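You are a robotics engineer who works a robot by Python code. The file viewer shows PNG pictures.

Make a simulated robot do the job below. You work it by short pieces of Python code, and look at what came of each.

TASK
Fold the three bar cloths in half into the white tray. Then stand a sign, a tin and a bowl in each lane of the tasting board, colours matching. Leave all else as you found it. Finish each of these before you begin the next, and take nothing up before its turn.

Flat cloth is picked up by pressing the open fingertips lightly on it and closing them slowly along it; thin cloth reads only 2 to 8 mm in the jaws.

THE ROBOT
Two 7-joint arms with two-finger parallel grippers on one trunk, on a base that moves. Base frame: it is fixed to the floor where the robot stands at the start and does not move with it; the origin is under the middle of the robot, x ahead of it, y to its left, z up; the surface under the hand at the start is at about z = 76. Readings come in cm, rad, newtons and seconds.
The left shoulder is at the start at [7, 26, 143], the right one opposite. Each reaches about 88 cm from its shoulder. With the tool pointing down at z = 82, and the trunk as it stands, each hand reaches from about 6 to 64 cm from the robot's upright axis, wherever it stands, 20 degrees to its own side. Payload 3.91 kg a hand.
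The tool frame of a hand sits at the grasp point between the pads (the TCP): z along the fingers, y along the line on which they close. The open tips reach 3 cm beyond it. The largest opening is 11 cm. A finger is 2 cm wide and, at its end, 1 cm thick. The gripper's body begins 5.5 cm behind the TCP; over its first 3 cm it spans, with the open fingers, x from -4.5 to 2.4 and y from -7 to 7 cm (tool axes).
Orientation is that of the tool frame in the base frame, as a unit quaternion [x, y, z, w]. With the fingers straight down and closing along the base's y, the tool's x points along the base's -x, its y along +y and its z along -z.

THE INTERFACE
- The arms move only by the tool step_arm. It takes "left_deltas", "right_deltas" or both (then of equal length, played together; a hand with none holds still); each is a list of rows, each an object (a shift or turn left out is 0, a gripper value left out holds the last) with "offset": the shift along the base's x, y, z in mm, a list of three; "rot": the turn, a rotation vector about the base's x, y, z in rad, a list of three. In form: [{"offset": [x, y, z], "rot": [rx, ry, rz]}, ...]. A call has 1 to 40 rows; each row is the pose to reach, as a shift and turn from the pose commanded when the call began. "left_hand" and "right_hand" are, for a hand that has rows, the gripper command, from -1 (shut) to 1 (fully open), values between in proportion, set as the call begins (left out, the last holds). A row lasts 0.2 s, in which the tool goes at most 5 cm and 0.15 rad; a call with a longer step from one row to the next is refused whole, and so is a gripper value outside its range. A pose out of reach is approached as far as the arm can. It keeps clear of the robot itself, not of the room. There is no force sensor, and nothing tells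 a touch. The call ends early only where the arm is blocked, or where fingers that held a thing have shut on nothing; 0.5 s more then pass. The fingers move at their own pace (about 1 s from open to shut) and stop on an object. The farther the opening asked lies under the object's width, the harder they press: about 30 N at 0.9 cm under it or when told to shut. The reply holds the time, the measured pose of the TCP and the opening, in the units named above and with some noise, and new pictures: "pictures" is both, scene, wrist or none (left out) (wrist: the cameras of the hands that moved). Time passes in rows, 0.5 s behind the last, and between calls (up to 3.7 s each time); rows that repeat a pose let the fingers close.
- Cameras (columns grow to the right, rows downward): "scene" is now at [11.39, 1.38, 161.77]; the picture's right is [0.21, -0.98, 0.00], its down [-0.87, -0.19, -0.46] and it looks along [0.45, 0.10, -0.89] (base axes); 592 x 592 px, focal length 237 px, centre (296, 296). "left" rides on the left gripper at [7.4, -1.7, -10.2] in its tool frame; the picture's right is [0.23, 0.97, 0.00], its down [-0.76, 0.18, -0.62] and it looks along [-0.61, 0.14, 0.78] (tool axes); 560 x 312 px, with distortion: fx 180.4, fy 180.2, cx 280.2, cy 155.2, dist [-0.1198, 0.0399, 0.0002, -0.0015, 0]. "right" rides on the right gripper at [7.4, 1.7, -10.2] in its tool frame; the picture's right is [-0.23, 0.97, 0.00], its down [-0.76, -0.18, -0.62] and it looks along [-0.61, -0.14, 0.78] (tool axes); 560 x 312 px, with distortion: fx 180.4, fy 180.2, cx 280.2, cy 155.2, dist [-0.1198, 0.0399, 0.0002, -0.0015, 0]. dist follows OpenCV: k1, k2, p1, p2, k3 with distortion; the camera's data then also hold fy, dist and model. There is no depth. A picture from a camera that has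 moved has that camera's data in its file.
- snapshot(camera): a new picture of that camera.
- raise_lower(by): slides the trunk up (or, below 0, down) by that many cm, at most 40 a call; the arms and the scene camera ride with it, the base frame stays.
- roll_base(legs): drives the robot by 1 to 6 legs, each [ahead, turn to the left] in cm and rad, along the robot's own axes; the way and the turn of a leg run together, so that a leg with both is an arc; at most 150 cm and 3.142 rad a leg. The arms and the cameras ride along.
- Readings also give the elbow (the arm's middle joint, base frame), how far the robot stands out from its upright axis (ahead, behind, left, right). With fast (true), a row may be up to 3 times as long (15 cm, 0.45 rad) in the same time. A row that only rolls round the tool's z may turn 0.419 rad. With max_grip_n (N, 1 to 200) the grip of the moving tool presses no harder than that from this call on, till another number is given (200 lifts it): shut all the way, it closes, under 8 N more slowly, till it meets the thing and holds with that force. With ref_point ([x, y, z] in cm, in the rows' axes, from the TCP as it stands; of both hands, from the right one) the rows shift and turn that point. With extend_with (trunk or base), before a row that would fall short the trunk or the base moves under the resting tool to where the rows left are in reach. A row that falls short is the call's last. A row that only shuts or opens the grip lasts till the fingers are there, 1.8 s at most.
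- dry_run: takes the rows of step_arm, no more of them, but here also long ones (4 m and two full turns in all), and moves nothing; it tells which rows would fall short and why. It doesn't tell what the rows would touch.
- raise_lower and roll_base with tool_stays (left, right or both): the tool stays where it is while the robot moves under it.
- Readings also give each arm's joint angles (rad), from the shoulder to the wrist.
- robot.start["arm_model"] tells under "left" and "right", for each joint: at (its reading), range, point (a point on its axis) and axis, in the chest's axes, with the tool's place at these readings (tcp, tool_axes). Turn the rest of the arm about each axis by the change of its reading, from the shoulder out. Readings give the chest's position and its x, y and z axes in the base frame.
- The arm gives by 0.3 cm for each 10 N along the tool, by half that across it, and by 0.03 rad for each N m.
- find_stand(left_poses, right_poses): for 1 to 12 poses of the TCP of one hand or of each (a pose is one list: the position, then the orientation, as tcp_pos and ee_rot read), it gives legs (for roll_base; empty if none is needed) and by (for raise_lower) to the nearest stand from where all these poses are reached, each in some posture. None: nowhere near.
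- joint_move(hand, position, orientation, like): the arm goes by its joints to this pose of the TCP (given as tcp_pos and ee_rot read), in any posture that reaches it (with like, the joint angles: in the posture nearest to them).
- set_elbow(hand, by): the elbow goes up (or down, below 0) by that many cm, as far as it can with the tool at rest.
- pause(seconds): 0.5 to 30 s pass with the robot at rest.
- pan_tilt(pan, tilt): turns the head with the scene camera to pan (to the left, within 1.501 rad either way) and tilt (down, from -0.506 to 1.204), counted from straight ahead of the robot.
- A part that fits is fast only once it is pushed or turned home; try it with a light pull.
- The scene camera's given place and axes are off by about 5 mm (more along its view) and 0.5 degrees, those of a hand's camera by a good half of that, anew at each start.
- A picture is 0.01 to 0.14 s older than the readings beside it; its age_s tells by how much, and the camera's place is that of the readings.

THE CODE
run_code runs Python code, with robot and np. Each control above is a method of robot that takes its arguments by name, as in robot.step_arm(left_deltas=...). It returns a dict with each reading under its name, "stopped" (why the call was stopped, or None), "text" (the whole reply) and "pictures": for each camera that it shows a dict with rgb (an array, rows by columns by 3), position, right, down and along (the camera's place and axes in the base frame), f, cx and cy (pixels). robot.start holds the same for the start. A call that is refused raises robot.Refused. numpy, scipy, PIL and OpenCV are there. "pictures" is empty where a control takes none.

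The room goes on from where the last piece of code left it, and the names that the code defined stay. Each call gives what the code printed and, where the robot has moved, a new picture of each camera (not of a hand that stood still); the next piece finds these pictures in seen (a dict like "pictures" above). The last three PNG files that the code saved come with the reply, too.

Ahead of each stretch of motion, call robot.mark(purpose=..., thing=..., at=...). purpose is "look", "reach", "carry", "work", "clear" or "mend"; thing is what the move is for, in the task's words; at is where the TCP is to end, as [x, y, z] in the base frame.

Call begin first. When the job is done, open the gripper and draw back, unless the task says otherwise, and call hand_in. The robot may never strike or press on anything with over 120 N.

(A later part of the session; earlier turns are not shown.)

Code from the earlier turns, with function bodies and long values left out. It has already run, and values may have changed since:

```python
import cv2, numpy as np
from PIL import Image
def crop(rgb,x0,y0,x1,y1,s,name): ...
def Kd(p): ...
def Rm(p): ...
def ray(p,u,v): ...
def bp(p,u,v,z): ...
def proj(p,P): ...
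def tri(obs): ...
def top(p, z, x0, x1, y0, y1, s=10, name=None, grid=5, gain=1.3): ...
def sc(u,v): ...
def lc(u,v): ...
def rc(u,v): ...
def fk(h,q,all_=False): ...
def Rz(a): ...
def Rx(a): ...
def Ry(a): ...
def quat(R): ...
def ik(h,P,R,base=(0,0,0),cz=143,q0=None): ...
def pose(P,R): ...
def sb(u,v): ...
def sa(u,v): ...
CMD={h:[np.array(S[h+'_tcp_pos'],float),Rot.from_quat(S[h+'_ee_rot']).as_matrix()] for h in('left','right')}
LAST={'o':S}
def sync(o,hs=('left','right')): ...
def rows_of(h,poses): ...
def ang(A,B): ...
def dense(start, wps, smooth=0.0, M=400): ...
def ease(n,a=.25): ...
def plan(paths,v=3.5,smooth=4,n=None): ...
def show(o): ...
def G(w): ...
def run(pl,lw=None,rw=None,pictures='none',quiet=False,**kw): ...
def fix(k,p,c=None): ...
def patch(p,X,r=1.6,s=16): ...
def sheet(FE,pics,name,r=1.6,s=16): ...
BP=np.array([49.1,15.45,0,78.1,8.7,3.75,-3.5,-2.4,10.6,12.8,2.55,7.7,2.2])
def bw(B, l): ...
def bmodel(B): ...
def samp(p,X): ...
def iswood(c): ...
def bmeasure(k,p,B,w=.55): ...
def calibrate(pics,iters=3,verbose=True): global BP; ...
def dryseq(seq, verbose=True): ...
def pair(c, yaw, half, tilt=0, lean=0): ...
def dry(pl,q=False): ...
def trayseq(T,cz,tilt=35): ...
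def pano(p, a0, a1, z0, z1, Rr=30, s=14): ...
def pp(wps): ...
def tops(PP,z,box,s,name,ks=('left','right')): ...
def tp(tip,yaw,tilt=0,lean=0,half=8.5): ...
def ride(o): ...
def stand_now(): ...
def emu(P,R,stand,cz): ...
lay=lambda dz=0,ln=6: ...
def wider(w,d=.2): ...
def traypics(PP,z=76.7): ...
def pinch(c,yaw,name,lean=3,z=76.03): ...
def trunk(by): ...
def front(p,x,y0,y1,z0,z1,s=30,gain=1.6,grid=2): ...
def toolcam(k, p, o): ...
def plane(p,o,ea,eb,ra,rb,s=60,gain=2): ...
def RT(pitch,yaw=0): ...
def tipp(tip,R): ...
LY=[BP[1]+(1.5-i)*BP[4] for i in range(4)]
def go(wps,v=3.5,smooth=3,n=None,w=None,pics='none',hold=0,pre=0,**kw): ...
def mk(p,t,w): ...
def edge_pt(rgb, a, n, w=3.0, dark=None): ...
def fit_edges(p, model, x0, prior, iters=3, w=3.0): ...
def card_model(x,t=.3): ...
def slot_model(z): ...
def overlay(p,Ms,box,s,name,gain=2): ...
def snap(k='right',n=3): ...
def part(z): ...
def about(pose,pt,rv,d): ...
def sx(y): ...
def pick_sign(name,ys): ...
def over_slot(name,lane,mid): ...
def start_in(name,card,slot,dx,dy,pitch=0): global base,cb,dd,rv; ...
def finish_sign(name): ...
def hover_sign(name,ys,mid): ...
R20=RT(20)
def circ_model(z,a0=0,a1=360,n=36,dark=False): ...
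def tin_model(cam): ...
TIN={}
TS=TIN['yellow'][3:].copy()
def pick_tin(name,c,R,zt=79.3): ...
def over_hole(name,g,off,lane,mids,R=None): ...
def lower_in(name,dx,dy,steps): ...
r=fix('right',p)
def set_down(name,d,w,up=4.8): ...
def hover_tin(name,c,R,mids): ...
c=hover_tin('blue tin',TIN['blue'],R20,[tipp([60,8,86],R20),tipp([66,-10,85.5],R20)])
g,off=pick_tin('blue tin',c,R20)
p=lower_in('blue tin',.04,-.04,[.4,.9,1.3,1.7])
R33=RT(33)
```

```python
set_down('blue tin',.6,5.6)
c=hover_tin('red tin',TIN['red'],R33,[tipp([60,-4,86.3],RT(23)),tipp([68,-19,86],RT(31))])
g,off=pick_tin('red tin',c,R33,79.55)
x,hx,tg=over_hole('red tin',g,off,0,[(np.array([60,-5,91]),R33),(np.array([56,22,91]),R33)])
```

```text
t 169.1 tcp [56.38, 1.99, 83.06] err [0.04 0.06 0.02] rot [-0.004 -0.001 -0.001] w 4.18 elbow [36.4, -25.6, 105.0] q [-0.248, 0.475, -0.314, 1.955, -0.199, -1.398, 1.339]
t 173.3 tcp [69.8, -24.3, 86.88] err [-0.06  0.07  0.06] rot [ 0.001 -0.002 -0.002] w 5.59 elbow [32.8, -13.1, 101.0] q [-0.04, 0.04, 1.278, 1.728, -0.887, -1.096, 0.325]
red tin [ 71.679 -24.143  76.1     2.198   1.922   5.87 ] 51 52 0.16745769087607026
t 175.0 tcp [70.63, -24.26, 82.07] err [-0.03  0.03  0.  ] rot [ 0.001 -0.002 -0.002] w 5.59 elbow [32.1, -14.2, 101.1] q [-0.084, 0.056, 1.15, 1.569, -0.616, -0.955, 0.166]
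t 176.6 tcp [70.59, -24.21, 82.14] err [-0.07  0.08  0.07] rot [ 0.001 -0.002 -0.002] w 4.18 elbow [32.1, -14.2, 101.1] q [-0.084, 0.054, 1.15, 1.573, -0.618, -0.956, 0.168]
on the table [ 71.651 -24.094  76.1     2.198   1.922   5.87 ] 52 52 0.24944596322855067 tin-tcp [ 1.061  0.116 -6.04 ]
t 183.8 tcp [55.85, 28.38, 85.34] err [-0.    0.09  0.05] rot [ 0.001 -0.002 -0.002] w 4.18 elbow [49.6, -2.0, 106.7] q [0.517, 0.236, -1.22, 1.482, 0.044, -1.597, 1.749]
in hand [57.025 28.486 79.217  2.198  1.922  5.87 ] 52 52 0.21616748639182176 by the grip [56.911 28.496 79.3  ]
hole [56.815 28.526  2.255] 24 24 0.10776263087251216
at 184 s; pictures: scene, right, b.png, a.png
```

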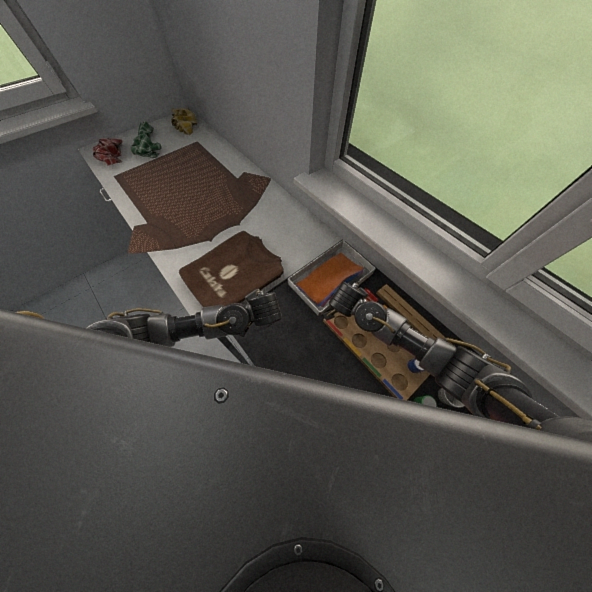

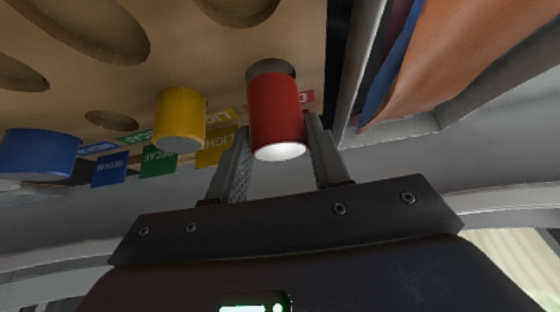

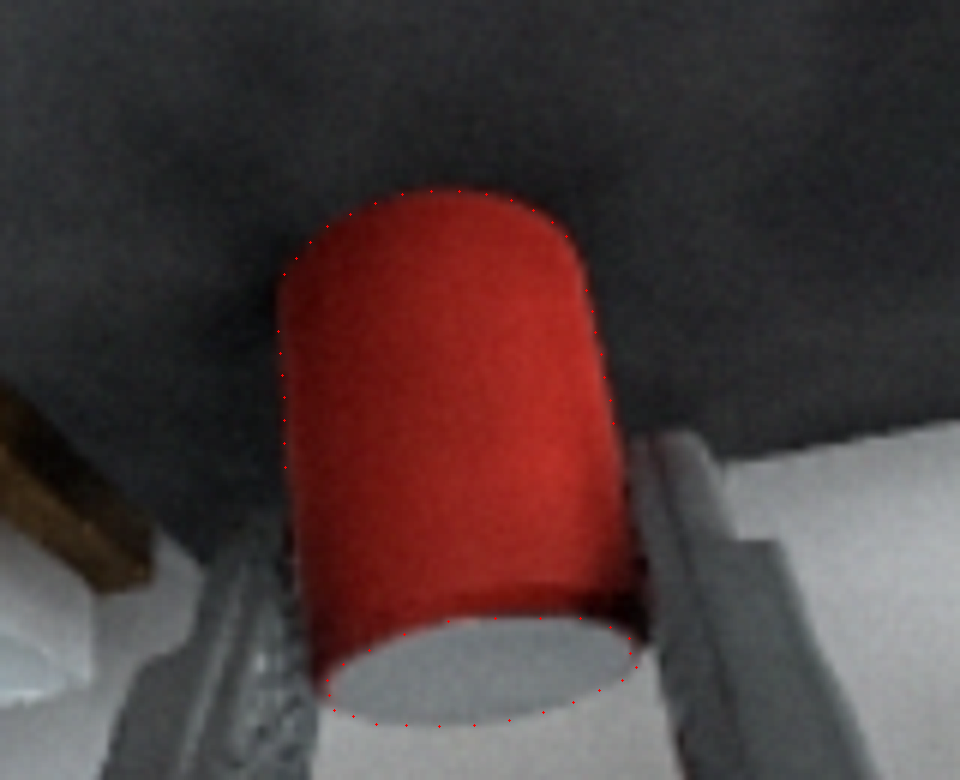

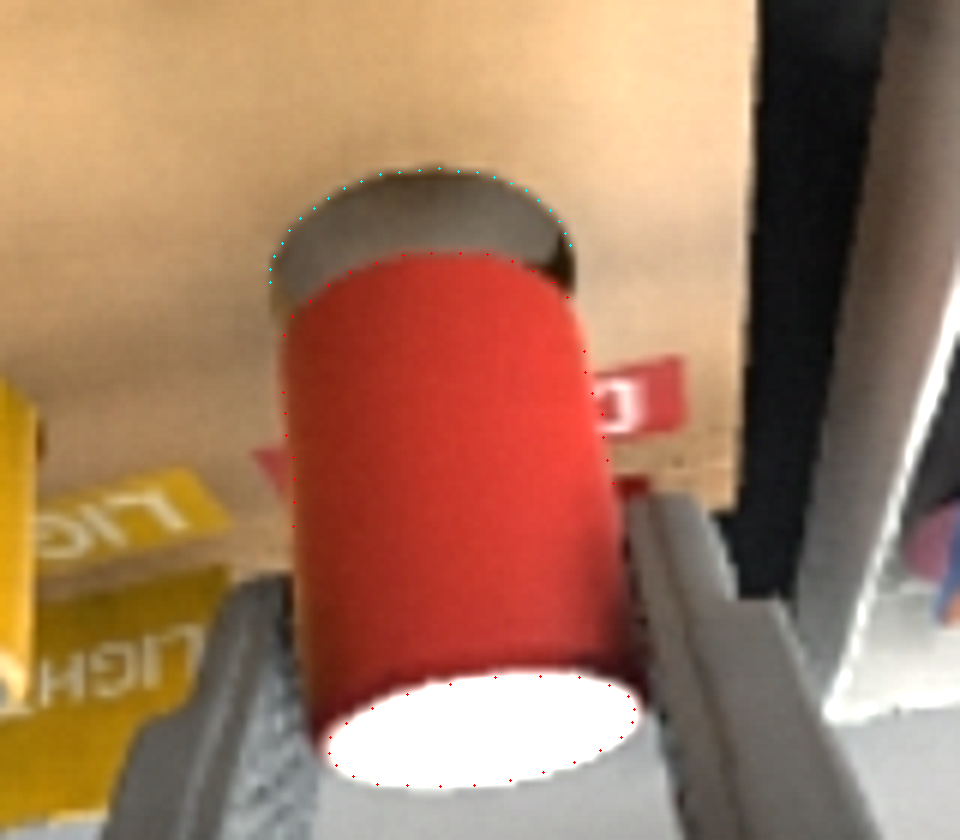

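```python
p=lower_in('red tin',-.08,.03,[.4,.9,1.3,1.7])
overlay(p,[],(200,20,400,170),5,'a.png',1.5)
GT=np.array([49.9,-6.65])
for yaw in (55,70,-90):
  for pt_ in (0,15,22):
    R=RT(pt_,yaw); Rm_=RT((33+pt_)/2,yaw/2)
    print(yaw,pt_,end='')
    dry({'right':[tipp([57.5,28.4,85.5],R33),tipp([52,10,86],Rm_),tipp([*GT,84.3],R),tipp([*GT,79.3],R),tipp([*GT,85.5],R),tipp([56.9,10.9,85.5],R),tipp([56.9,10.9,80.2],R),tipp([56.9,10.9,85.5],R)]})
```

```text
[55.8, 28.35, 83.74] err [0.03 0.03 0.15] 4.18
55 0    right hand would fall short: row 6, 7, 8 (row 6: the arm would meet the robot's body; short by 14.9 cm and 0.0 rad
55 15    right hand would fall short: row 3, 4, 7 (row 3: the arm would meet the robot's body; short by 11.3 cm and 0.332 rad
55 22    every row is in reach
70 0    right hand would fall short: row 6, 7, 8 (row 6: the arm would meet the robot's body; short by 7.1 cm and 0.0 rad
70 15    every row is in reach
70 22    every row is in reach
-90 0    every row is in reach
-90 15    right hand would fall short: row 2, 3, 6, 8 (row 2: joint 6 at its end (1 is at the shoulder); short by 0.9 cm and 0.035 rad
-90 22    right hand would fall short: row 2, 3, 5, 6, 7, 8 (row 2: joint 6 at its end (1 is at the shoulder); short by 3.0 cm and 0.14 rad
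at 186 s; pictures: scene, right, a.png
```

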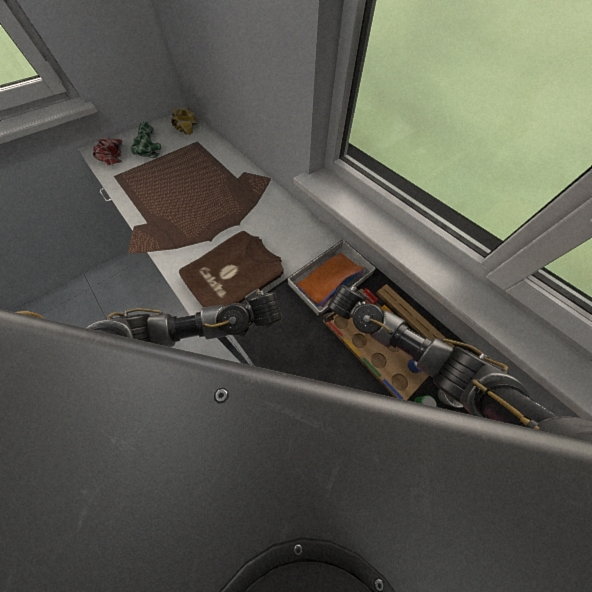

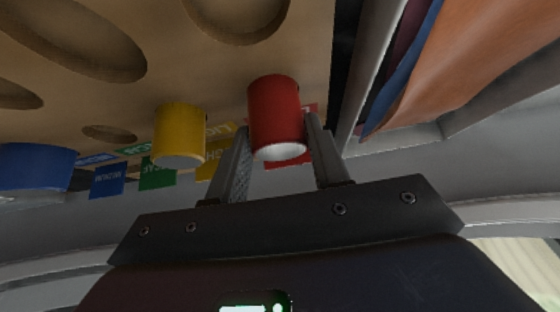

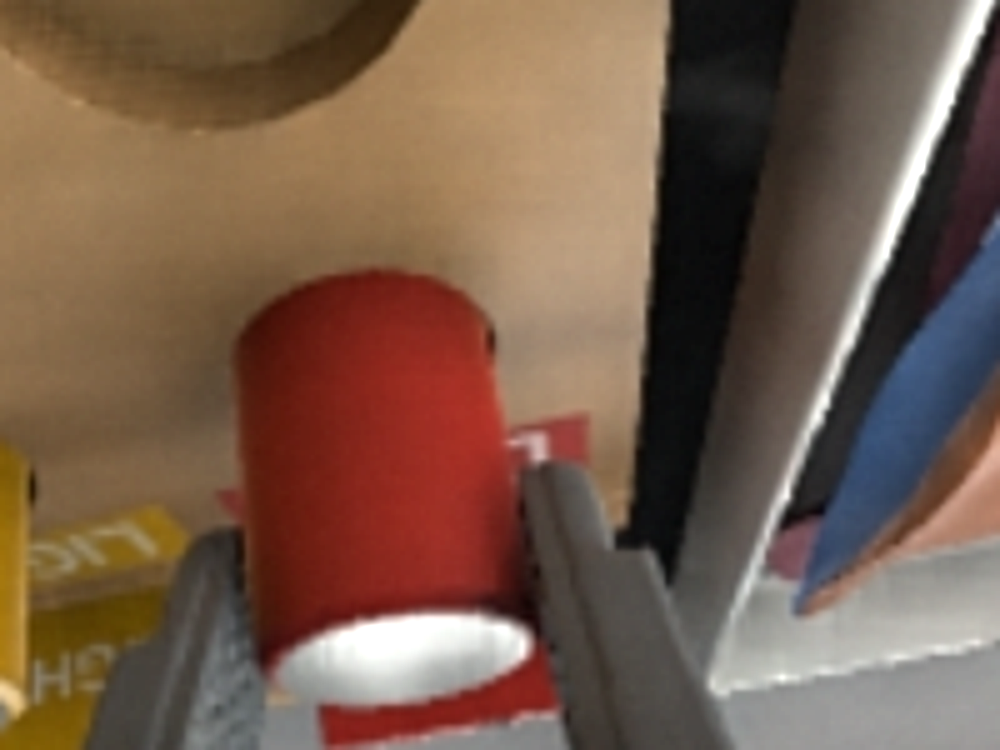

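```python
set_down('red tin',.62,5.6,5)
RG=RT(21,70)
c=hover_tin('green tin',np.array([49.9,-6.65]),RG,[tipp([54,18,86.2],RT(29,20)),tipp([50.5,-1,86],RT(23,58))])
pg,_=snap(); Image.fromarray(top(fix('right',pg),81.8,40,66,-22,8,30,grid=1,gain=1.5)).save('c.png')
g,off=pick_tin('green tin',c,RG)
x,hx,tg=over_hole('green tin',g,off,2,[])
```

```text
t 186.4 tcp [55.78, 28.38, 83.08] err [0.01 0.06 0.11] rot [ 0.001 -0.002 -0.002] w 4.18 elbow [49.1, -1.6, 106.5] q [0.515, 0.222, -1.253, 1.405, 0.058, -1.534, 1.768]
t 191.5 tcp [49.35, -7.71, 87.17] err [0.02 0.05 0.07] rot [-0.003 -0.001 -0.003] w 5.58 elbow [40.2, -39.9, 118.6] q [-0.646, 0.93, -0.14, 2.171, -0.625, -0.707, 0.867]
green tin [49.613 -6.741 76.1    2.198  1.922  5.87 ] 37 52 0.25770281151206825
t 193.0 tcp [49.58, -7.32, 82.23] err [0.04 0.05 0.13] rot [-0.003 -0.004 -0.003] w 5.58 elbow [38.0, -38.1, 115.3] q [-0.586, 0.822, -0.195, 2.004, -0.552, -0.663, 0.686]
t 194.6 tcp [49.56, -7.38, 82.21] err [ 0.02 -0.01  0.11] rot [ 0.    -0.001 -0.003] w 4.18 elbow [38.0, -38.1, 115.3] q [-0.588, 0.822, -0.194, 2.002, -0.55, -0.661, 0.686]
on the table [49.607 -6.758 76.1    2.198  1.922  5.87 ] 34 52 0.2461488911664187 tin-tcp [ 0.047  0.622 -6.11 ]
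t 197.2 tcp [56.91, 10.28, 85.45] err [0.05 0.06 0.09] rot [-0.003 -0.001 -0.003] w 4.18 elbow [50.1, -23.3, 109.4] q [0.136, 0.702, -0.567, 1.878, -1.011, -0.86, 1.203]
in hand [57.021 11.016 79.255  2.198  1.922  5.87 ] 50 52 0.21794231267396258 by the grip [56.957 10.902 79.34 ]
hole [56.753 10.752  2.244] 24 24 0.1306712986961278
at 197 s; pictures: scene, right, c.png, b.png, a.png
```

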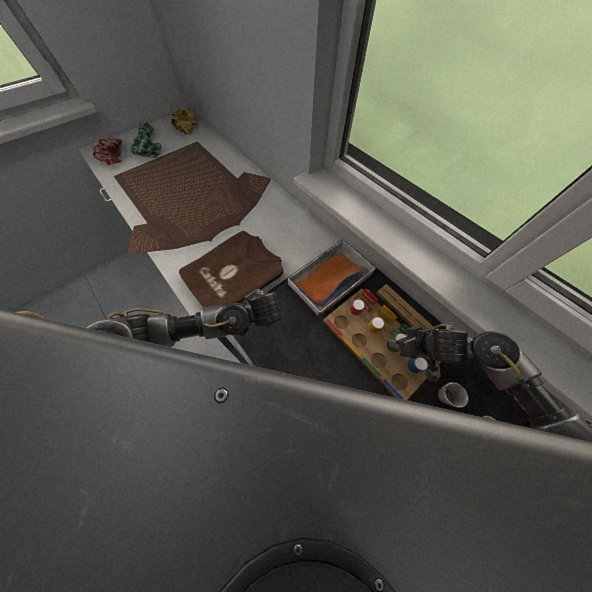

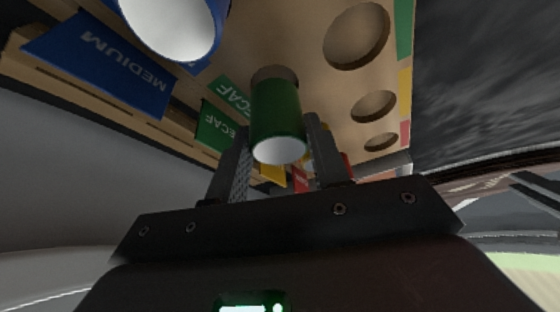

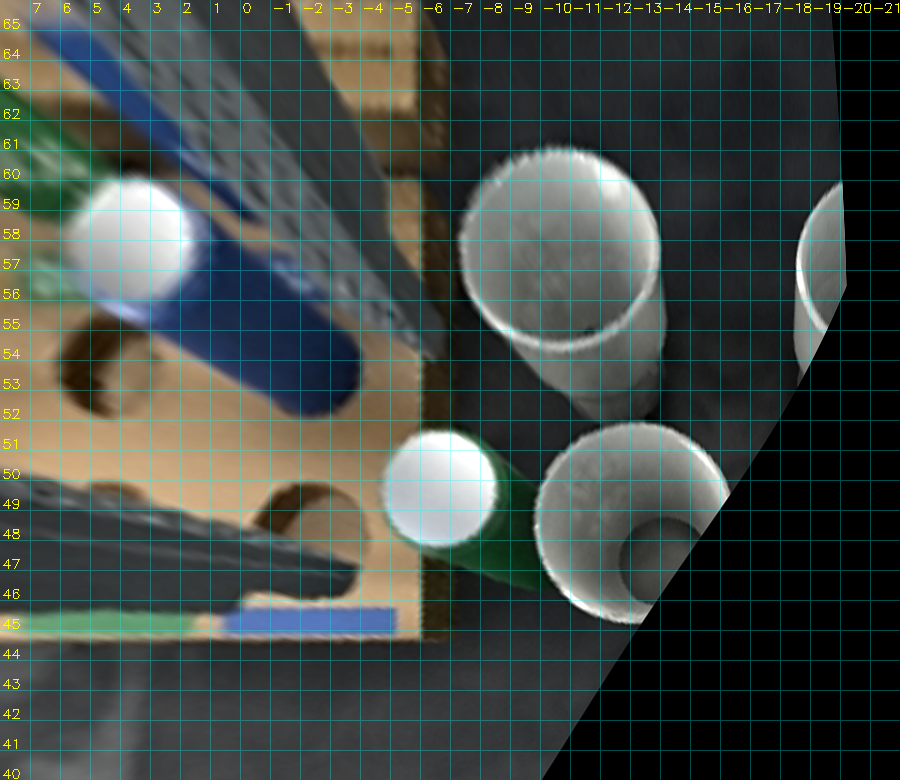

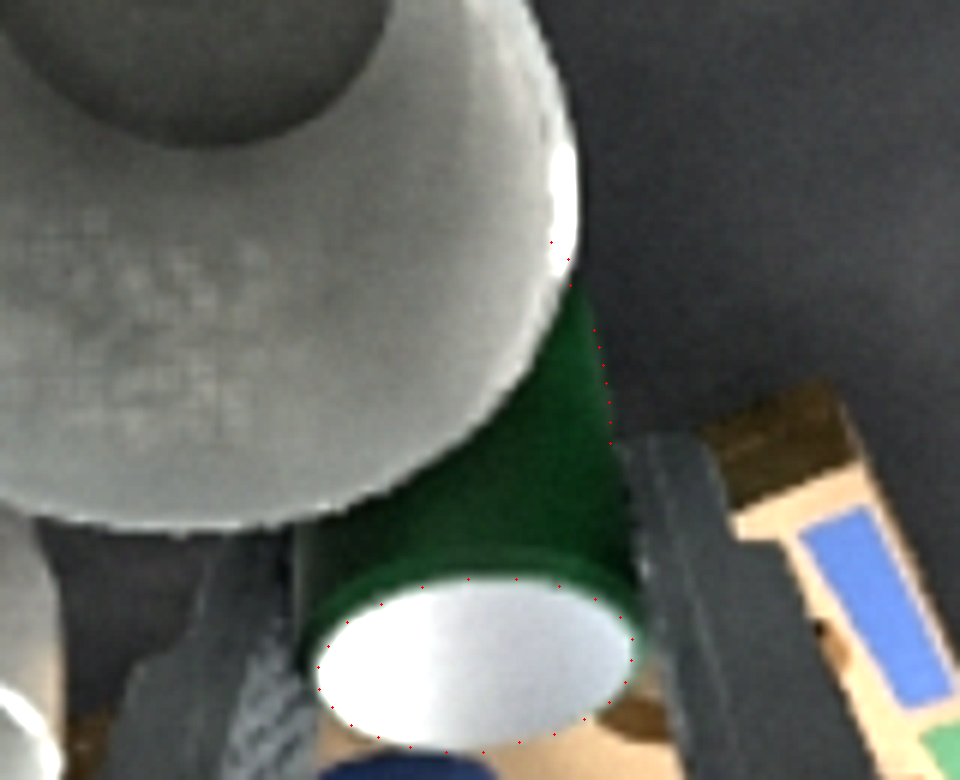

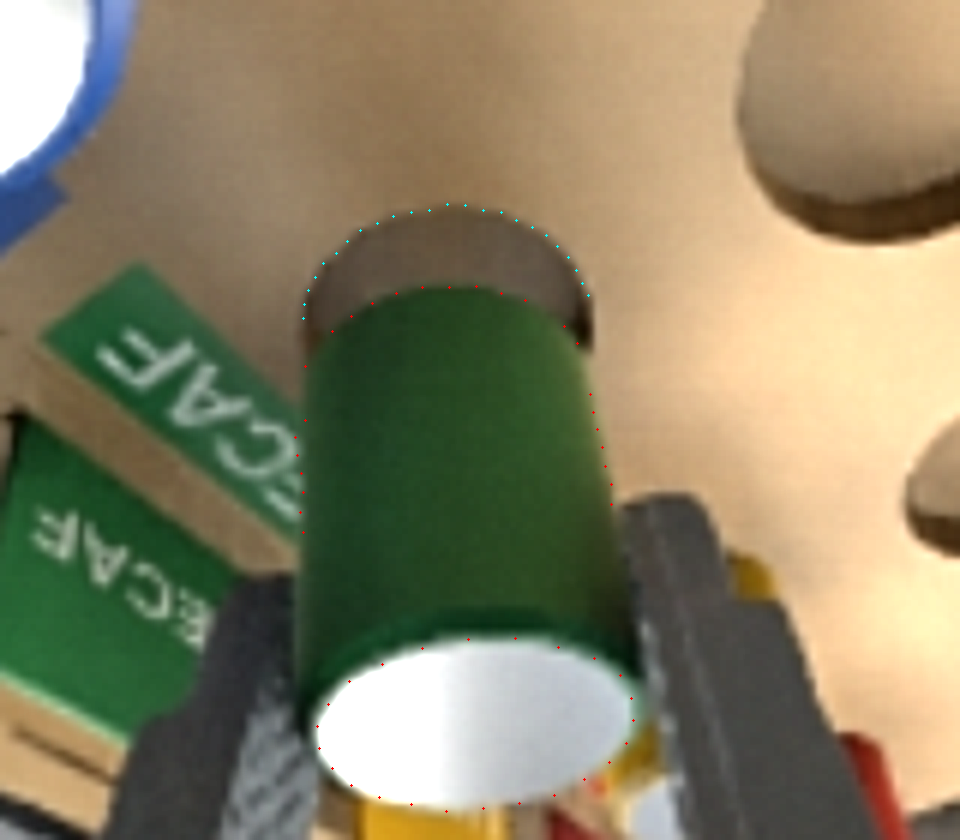

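```python
p=lower_in('green tin',-.21,-.14,[.4,.9,1.3,1.7])
overlay(p,[],(200,20,400,170),5,'a.png',1.5)
BW={'A':(57.8,-10.4),'B':(57.45,-21.7),'C':(48.65,-13.0),'D':(48.2,-23.7)}
BX=BP[0]
for yaw,pt_ in ((70,21),(55,21),(40,21),(20,21),(0,21),(-40,15),(-40,5)):
    R=RT(pt_,yaw); seq=[]
    for b,l in (('C',0),('A',1),('D',2),('B',3)):
        seq+=[tipp([*BW[b],85],R),tipp([*BW[b],80],R),tipp([*BW[b],87],R),tipp([BX,LY[l],87],R),tipp([BX,LY[l],81],R),tipp([BX,LY[l],85],R)]
    print(yaw,pt_,end=''); dry({'right':[tipp([56.9,10.8,85.5],RG)]+seq})
```

```text
[56.69, 10.08, 83.76] err [ 0.04 -0.    0.1 ] 4.18
70 21    every row is in reach
55 21    every row is in reach
40 21    right hand would fall short: row 5, 11 (row 5: joint 5, 7 at its end (1 is at the shoulder); short by 18.5 cm and 0.0 rad
20 21    right hand would fall short: row 8, 11, 12, 13, 14, 23, 25 (row 8: the arm would meet the robot's body; short by 9.9 cm and 0.0 rad
0 21    right hand would fall short: row 5, 10, 11, 14, 15, 16, 17, 20, 23, 24 (row 5: the arm would meet the robot's body; short by 38.6 cm and 0.0 rad
-40 15    right hand would fall short: row 2, 4, 14, 15 (row 2: joint 5, 7 at its end (1 is at the shoulder); short by 9.7 cm and 0.785 rad
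-40 5    right hand would fall short: row 2, 3, 4, 5, 6, 7, 8, 9, 10, 11, 12, 13, 14, 17, 18, 19, 20, 22, 23, 24, 25 (row 2: joint 5, 7 at its end (1 is at the shoulder); short by 7.8 cm and 0.628 rad
at 199 s; pictures: scene, right, a.png
```

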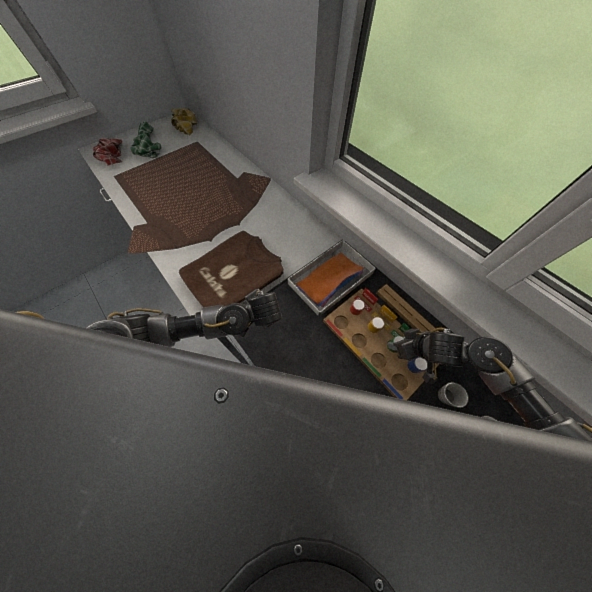

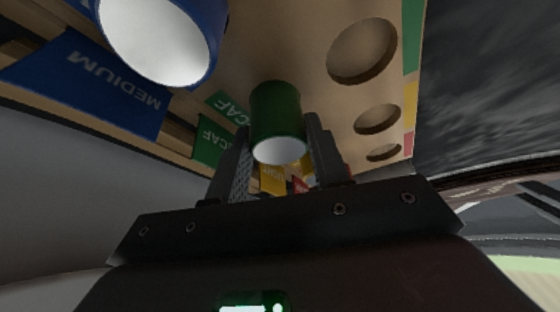

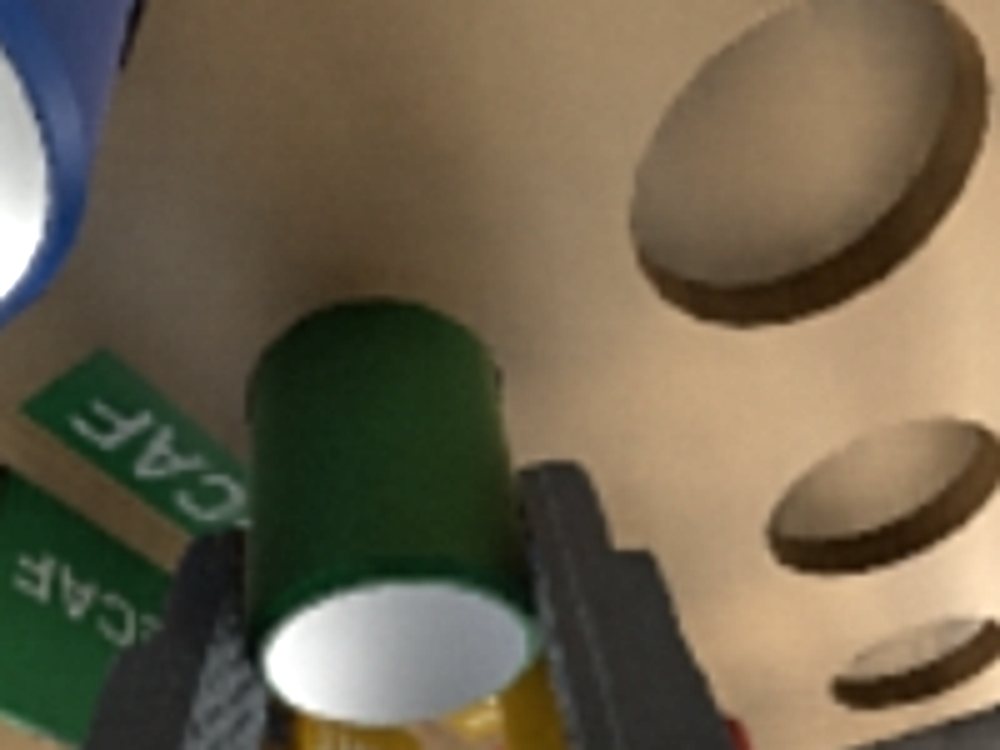

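```python
set_down('green tin',.66,5.6,5)
RW=RT(21,55); vv=Rz(np.radians(55))@[1,0,0]
def hover_bowl(b,mids):
    c=np.array(BW[b]); h=tipp([*c,84.4],RW); mk('reach','bowl',h)
    o=go(mids+[h],v=4,smooth=4,w=7.9)
    p,_=snap(); r=fix('right',p)
    x,n,nn,e,M=fit_edges(r,circ_model(81.8,dark=True) if 0 else circ_model(81.8,-45,155,24),[*c,3.35],np.array([1,1,.2]),w=3); print('rim',np.round(x,3),n,nn,e)
    overlay(r,[(M,(255,0,0))],(180,10,380,170),6,'a.png',1.3)
    return r,x
r,x=hover_bowl('C',[tipp([54,1,86.3],RT(21,64))])
Image.fromarray(np.hstack([top(r,81.8,42,56,-20,-6,50,grid=1,gain=1.2),top(r,76.1,42,56,-20,-6,50,grid=1,gain=1.5)])).save('b.png'); print(r['position'])
```

```text
t 199.4 tcp [56.68, 10.15, 83.1] err [0.03 0.07 0.1 ] rot [-0.003 -0.001 -0.003] w 4.18 elbow [49.0, -23.5, 108.8] q [0.103, 0.686, -0.583, 1.813, -0.887, -0.845, 1.075]
t 204.0 tcp [48.05, -13.82, 87.21] err [0.02 0.06 0.01] rot [ 0.001 -0.002 -0.002] w 7.89 elbow [39.2, -43.2, 124.2] q [-0.923, 1.023, -0.143, 2.18, -0.204, -0.663, 0.89]
rim [ 48.522 -13.189   3.328] 24 24 0.06823309078883129
[ 40.46448151 -21.0813444   93.7782996 ]
at 204 s; pictures: scene, right, a.png, b.png
```

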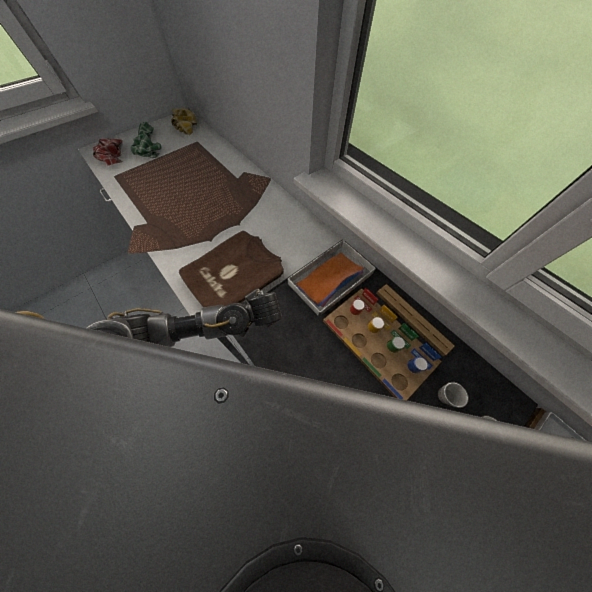

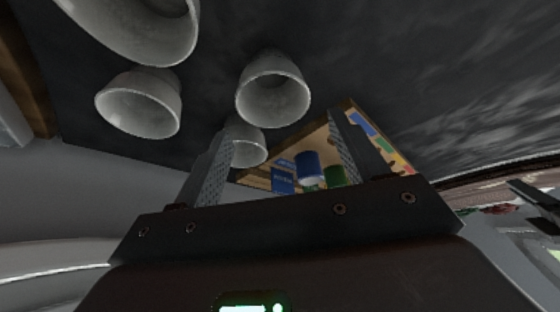

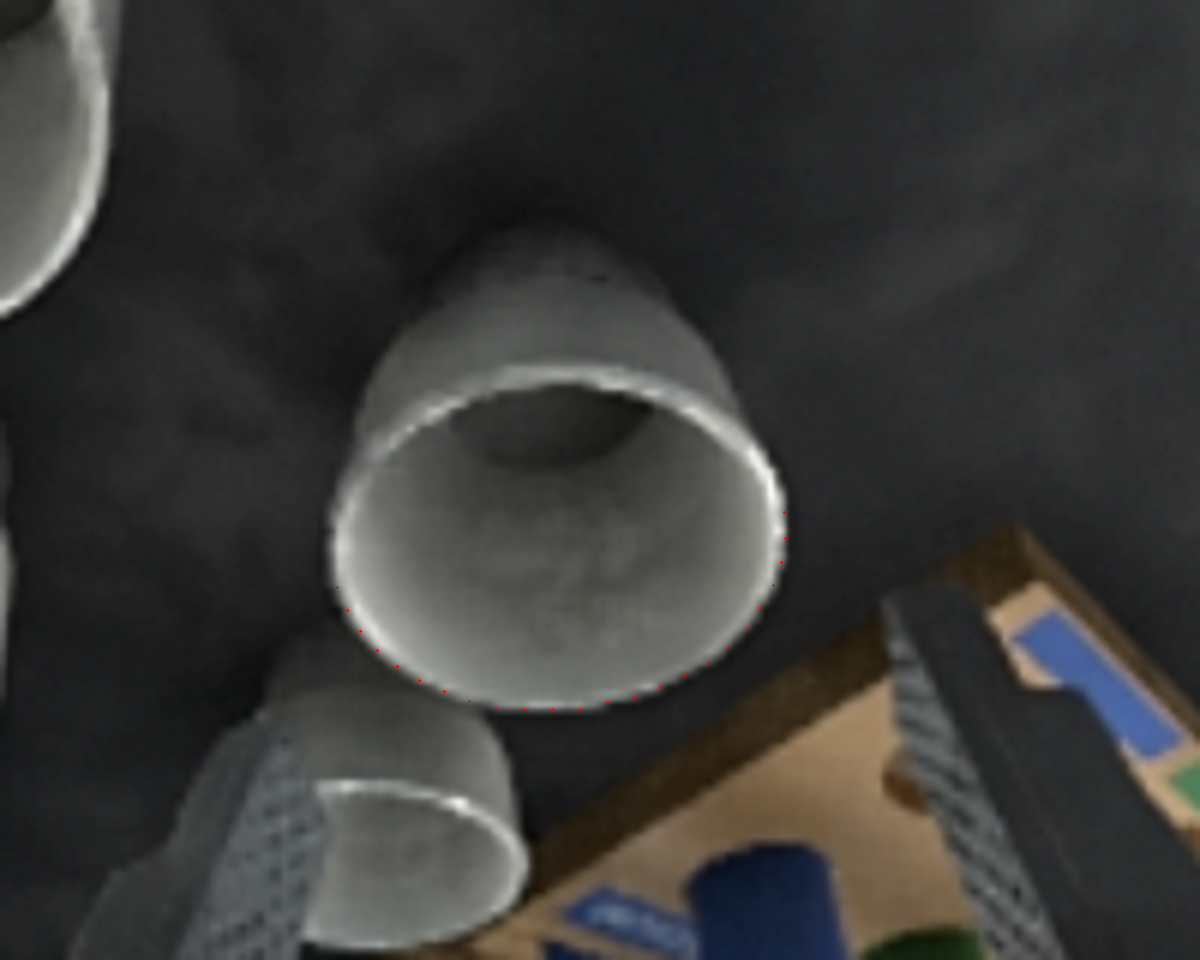

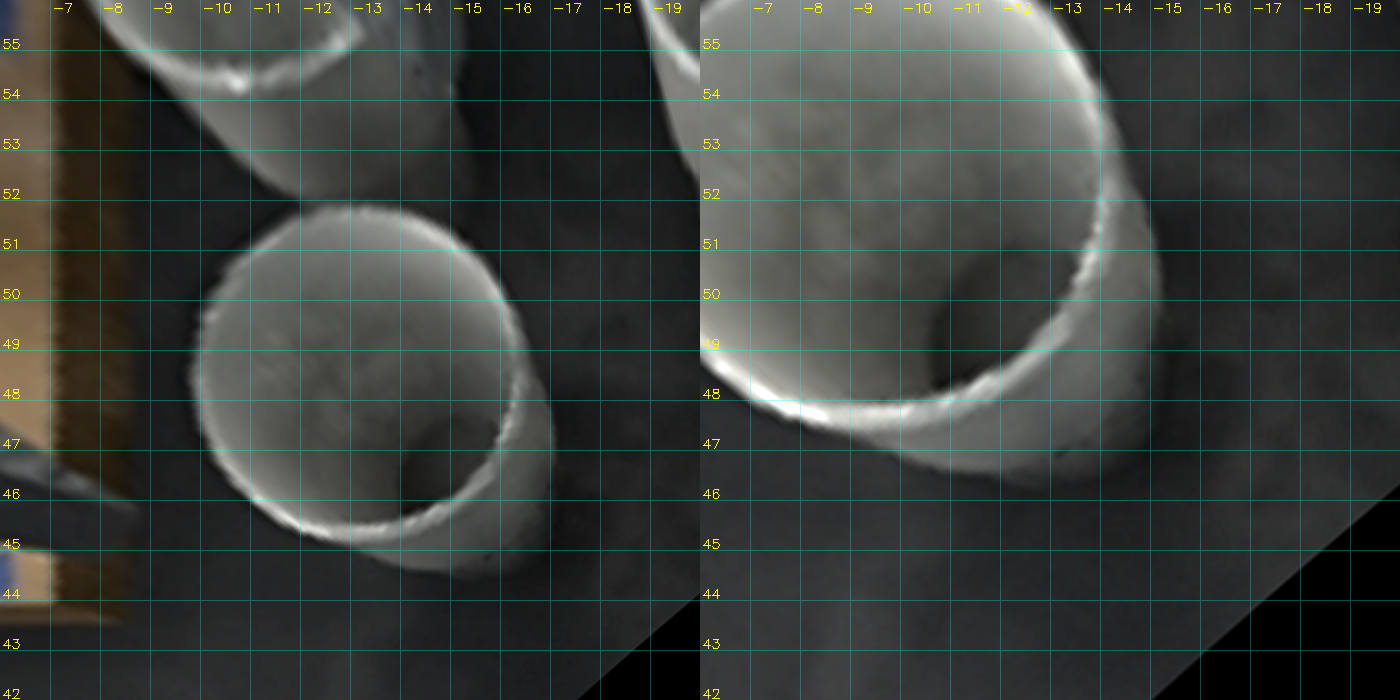

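```python
def pick_bowl(c):
    c=np.array(c[:2])+.12*vv[:2]
    tip=np.array([*c,81.6])+RW[:,2]*(81.6-79.9)/-RW[2,2]-.12*RW[:,1]
    g=tipp(tip,RW); mk('reach','bowl',g)
    o=go([(g[0]+[0,0,2.8],RW),g],n=6,smooth=1)
    o=go([g],n=2,smooth=0,w=0,max_grip_n=12,hold=1,pics='wrist'); t=np.array(o['right_tcp_pos']); r=fix('right',o['pictures']['right'])
    assert 6.2<o['right_grip_width']<7
    x,n,nn,e,M=fit_edges(r,circ_model(81.7,0,110,16),[*c,3.36],np.array([1,1,.001]),w=3); print('rim gripped',np.round(x,3),n,nn,e,'expected',np.round(c,2))
    overlay(r,[(M,(255,0,0))],(190,40,370,200),5,'b.png',1.5)
    return g,np.array([*c,76.1])-t
def bowl_over(g,off,lane,mids,lift):
    u=(np.array([BX-.12,LY[lane]-.1,79.1])-off-[0,.05,.07],RW); mk('carry','bowl',u)
    o=go([(g[0]+[0,0,lift],RW)]+mids+[(np.r_[u[0][:2],g[0][2]+lift],RW),u],v=3.8,smooth=4); t=np.array(o['right_tcp_pos'])
    p,_=snap(); r=fix('right',p); e0=t+off
    x,n,nn,e,M=fit_edges(r,circ_model(e0[2]+5.6,0,110,16),[*e0[:2],3.36],np.array([1,1,.001]),w=3); print('rim',np.round(x,3),n,nn,e,'by the grip',np.round(e0,3))
    f,n,nn,e,M3=fit_edges(r,circ_model(e0[2]+.05,180,290,16),[*e0[:2],2.25],np.array([1,1,.001]),w=2.5); print('foot',np.round(f,3),n,nn,e)
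    hx,n,nn,e,M2=fit_edges(r,circ_model(78.15,165,305,24),[BX,LY[lane],2.6],np.array([1,1,.02])); print('hole',np.round(hx,3),n,nn,e)
    overlay(r,[(M,(255,0,0)),(M2,(0,255,255)),(M3,(0,255,0))],(190,40,370,200),6,'a.png',1.5)
    return x,f,hx,e0
g,off=pick_bowl(x)
x,f,hx,e0=bowl_over(g,off,0,[],5)
```

```text
t 206.3 tcp [48.47, -13.42, 82.72] err [0.02 0.09 0.02] rot [ 0.001 -0.002 -0.002] w 7.89 elbow [37.4, -41.7, 120.3] q [-0.801, 0.923, -0.218, 2.032, -0.218, -0.614, 0.801]
t 207.9 tcp [48.46, -13.5, 82.8] err [0.01 0.01 0.1 ] rot [ 0.001 -0.002 -0.005] w 6.68 elbow [37.4, -41.8, 120.4] q [-0.806, 0.925, -0.215, 2.033, -0.216, -0.611, 0.801]
rim gripped [ 48.537 -13.168   3.36 ] 16 16 0.10445197996473052 expected [ 48.59 -13.09]
t 211.7 tcp [49.11, 27.97, 85.83] err [0.02 0.07 0.1 ] rot [ 0.001 -0.002 -0.003] w 6.68 elbow [53.0, -3.9, 108.6] q [0.571, 0.332, -1.117, 1.656, -1.077, -1.133, 1.911]
rim [49.222 28.298  3.36 ] 16 16 0.20658031520238349 by the grip [49.241 28.379 79.13 ]
foot [49.134 28.248  2.25 ] 16 16 0.31443594962164595
hole [49.189 28.432  2.62 ] 24 24 0.08117893666133195
at 212 s; pictures: scene, right, b.png, a.png
```

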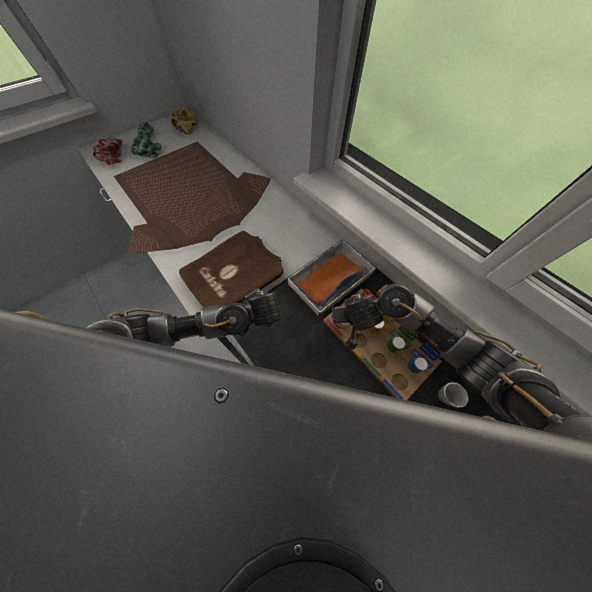

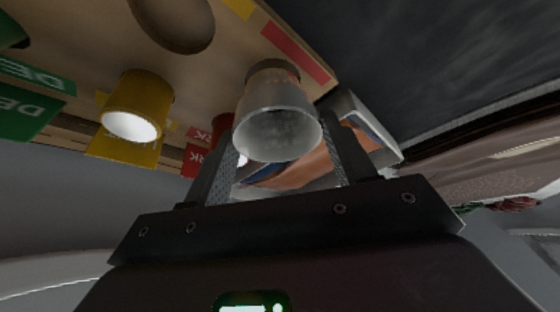

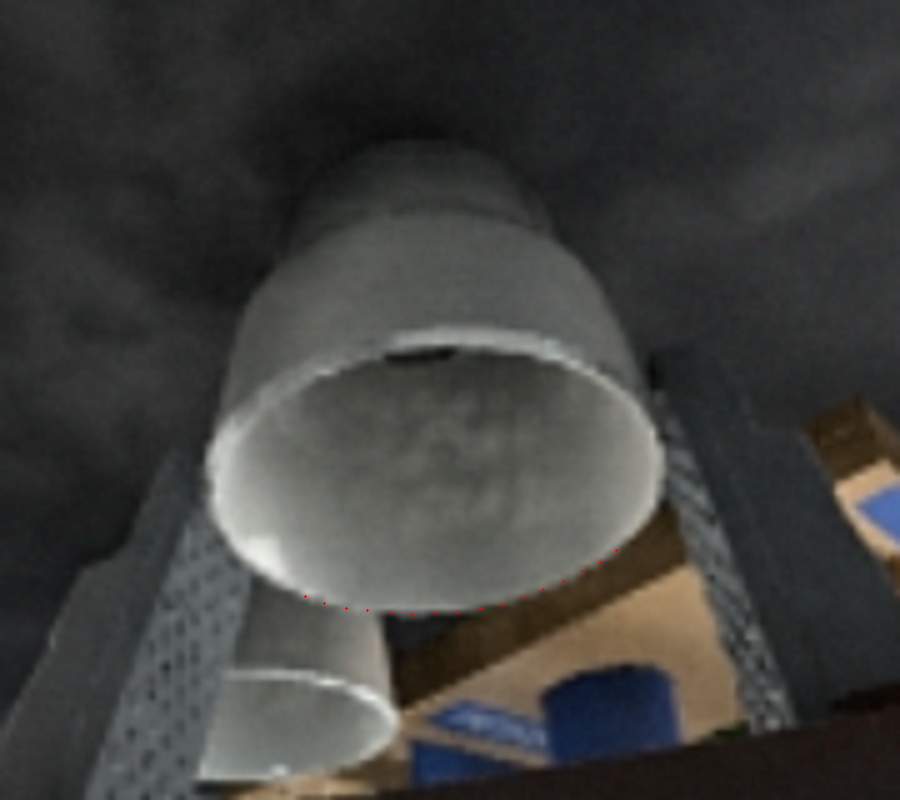

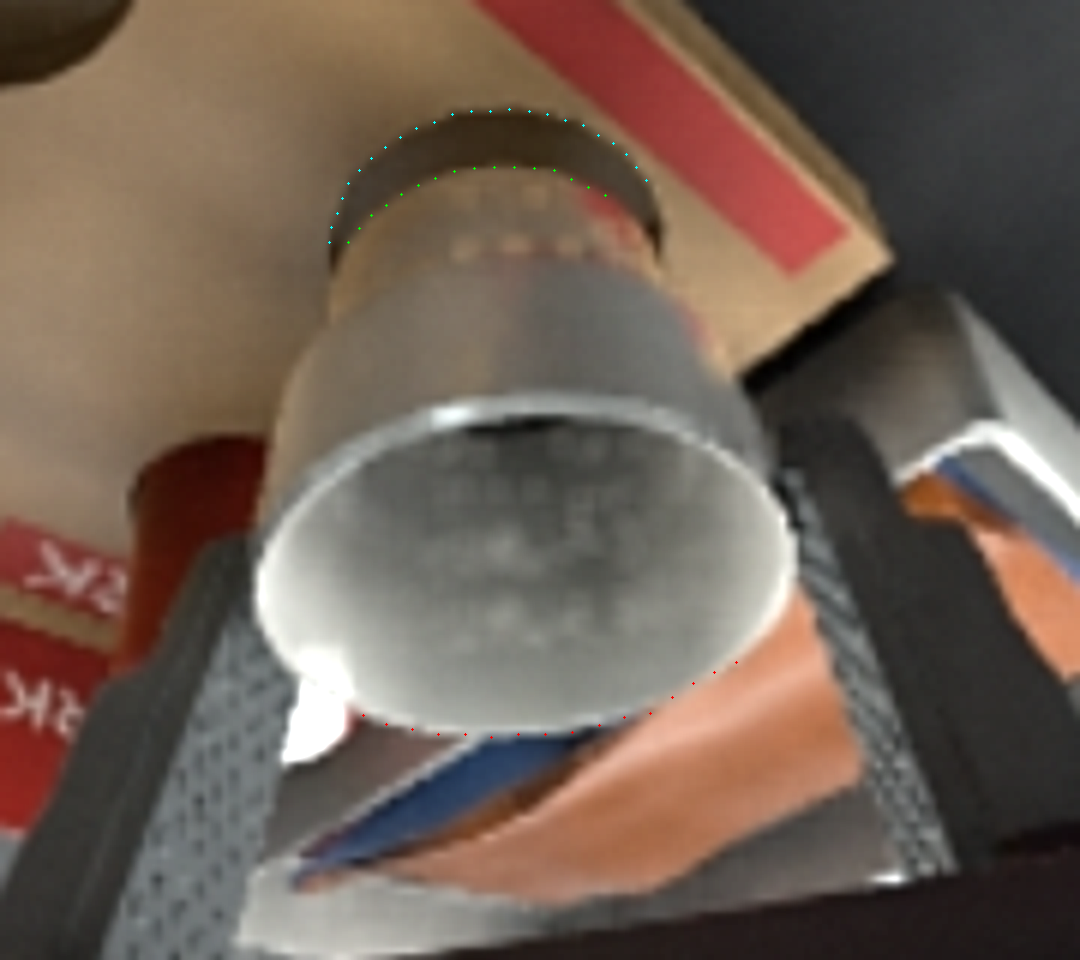

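```python
p=lower_in('bowl',-.05,.06,[.4,.8,1.2,1.55])
overlay(p,[],(190,40,370,200),5,'a.png',1.5)
r=fix('right',p); top(r,78.15,45,54,15,24,70,'b.png',grid=1,gain=1.6); print(r['position'])
```

```text
[49.11, 28.04, 84.24] err [0.07 0.08 0.06] 6.68
[41.51451468 20.78821665 90.81778616]
at 213 s; pictures: scene, right, a.png, b.png
```

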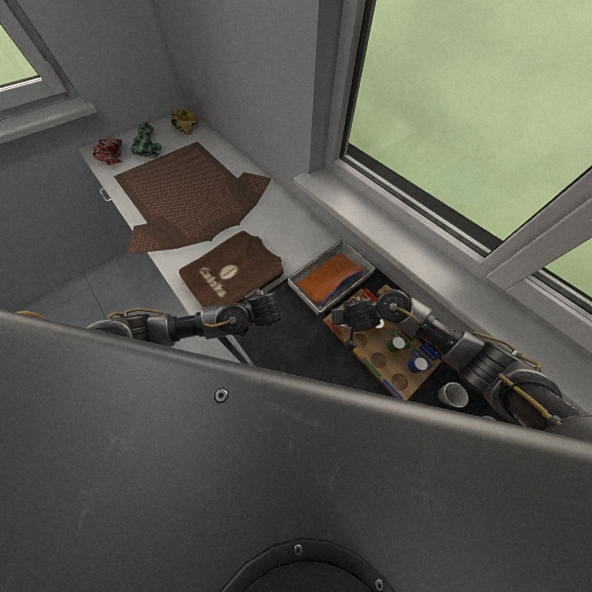

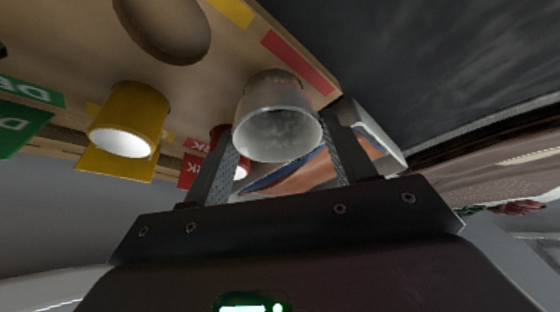

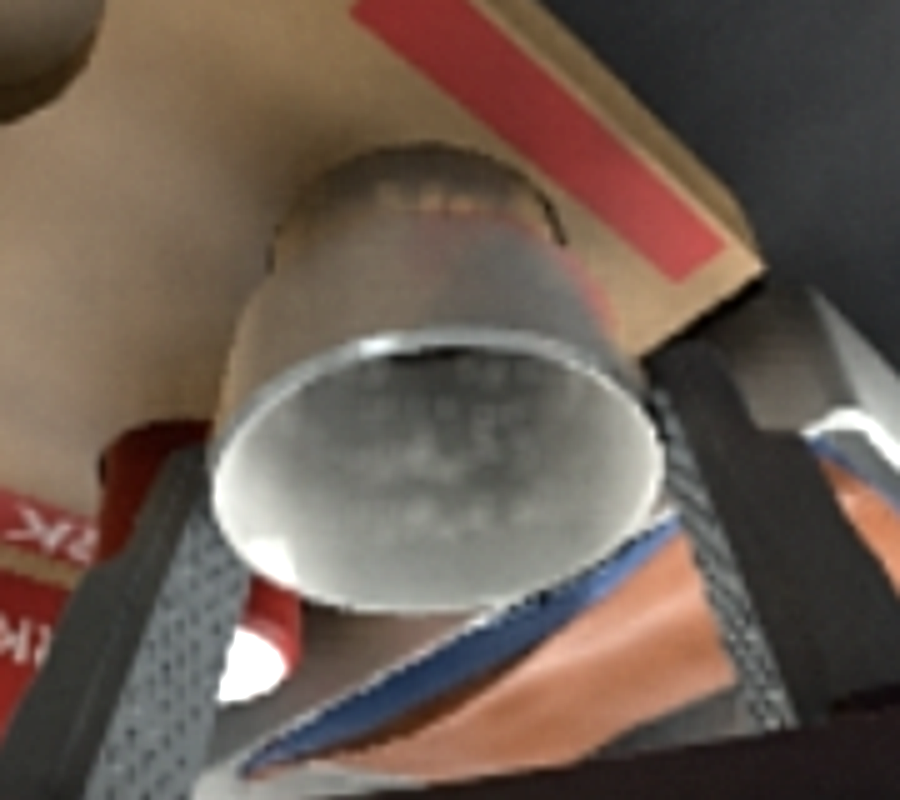

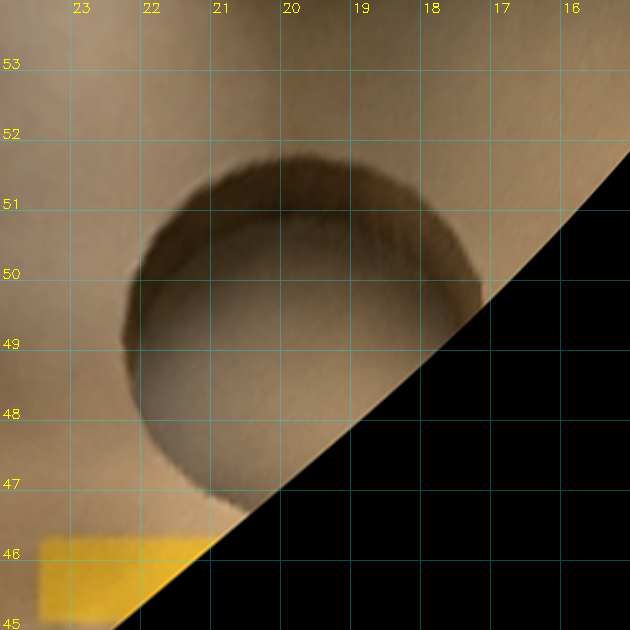

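```python
set_down('bowl',.58,7.7,4.6)
r,x=hover_bowl('A',[tipp([51,12,86.2],RW),tipp([56,-6,86],RW)])
assert np.linalg.norm(x[:2]-BW['A'])<.6
g,off=pick_bowl(x)
x,f,hx,e0=bowl_over(g,off,1,[(np.array([50,2,90.4]),RW)],7.6)
```

```text
t 213.4 tcp [49.09, 28.01, 83.66] err [0.05 0.05 0.06] rot [ 0.001 -0.    -0.004] w 6.68 elbow [53.1, -4.3, 108.6] q [0.574, 0.346, -1.196, 1.606, -0.899, -1.096, 1.799]
t 218.2 tcp [57.21, -11.31, 87.28] err [ 0.03 -0.03  0.08] rot [ 0.    -0.    -0.003] w 7.97 elbow [54.4, -37.0, 128.7] q [0.051, 1.375, -1.18, 2.049, -0.105, -0.559, 1.286]
rim [ 57.719 -10.645   3.35 ] 24 24 0.08625044702370015
t 219.9 tcp [57.67, -10.9, 82.74] err [0.03 0.06 0.04] rot [ 0.001 -0.002 -0.005] w 7.97 elbow [53.7, -35.8, 124.8] q [0.045, 1.267, -1.182, 1.901, -0.087, -0.515, 1.234]
t 221.5 tcp [57.65, -10.89, 82.74] err [0.01 0.07 0.04] rot [ 0.001  0.002 -0.002] w 6.6 elbow [53.7, -35.8, 124.8] q [0.045, 1.267, -1.182, 1.901, -0.089, -0.513, 1.234]
rim gripped [ 57.665 -10.44    3.36 ] 16 16 0.31442461163998714 expected [ 57.79 -10.55]
t 225.1 tcp [49.11, 19.25, 85.7] err [0.03 0.07 0.03] rot [ 0.    -0.    -0.003] w 6.6 elbow [58.6, -9.7, 113.2] q [0.695, 0.565, -1.464, 1.894, -0.941, -1.059, 2.117]
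rim [49.19  19.598  3.36 ] 16 16 0.39515423380535003 by the grip [49.248 19.594 79.06 ]
foot [49.12  19.553  2.25 ] 16 16 0.27759638507338863
hole [49.172 19.611  2.607] 24 24 0.0911343366283392
at 225 s; pictures: scene, right, b.png, a.png
```

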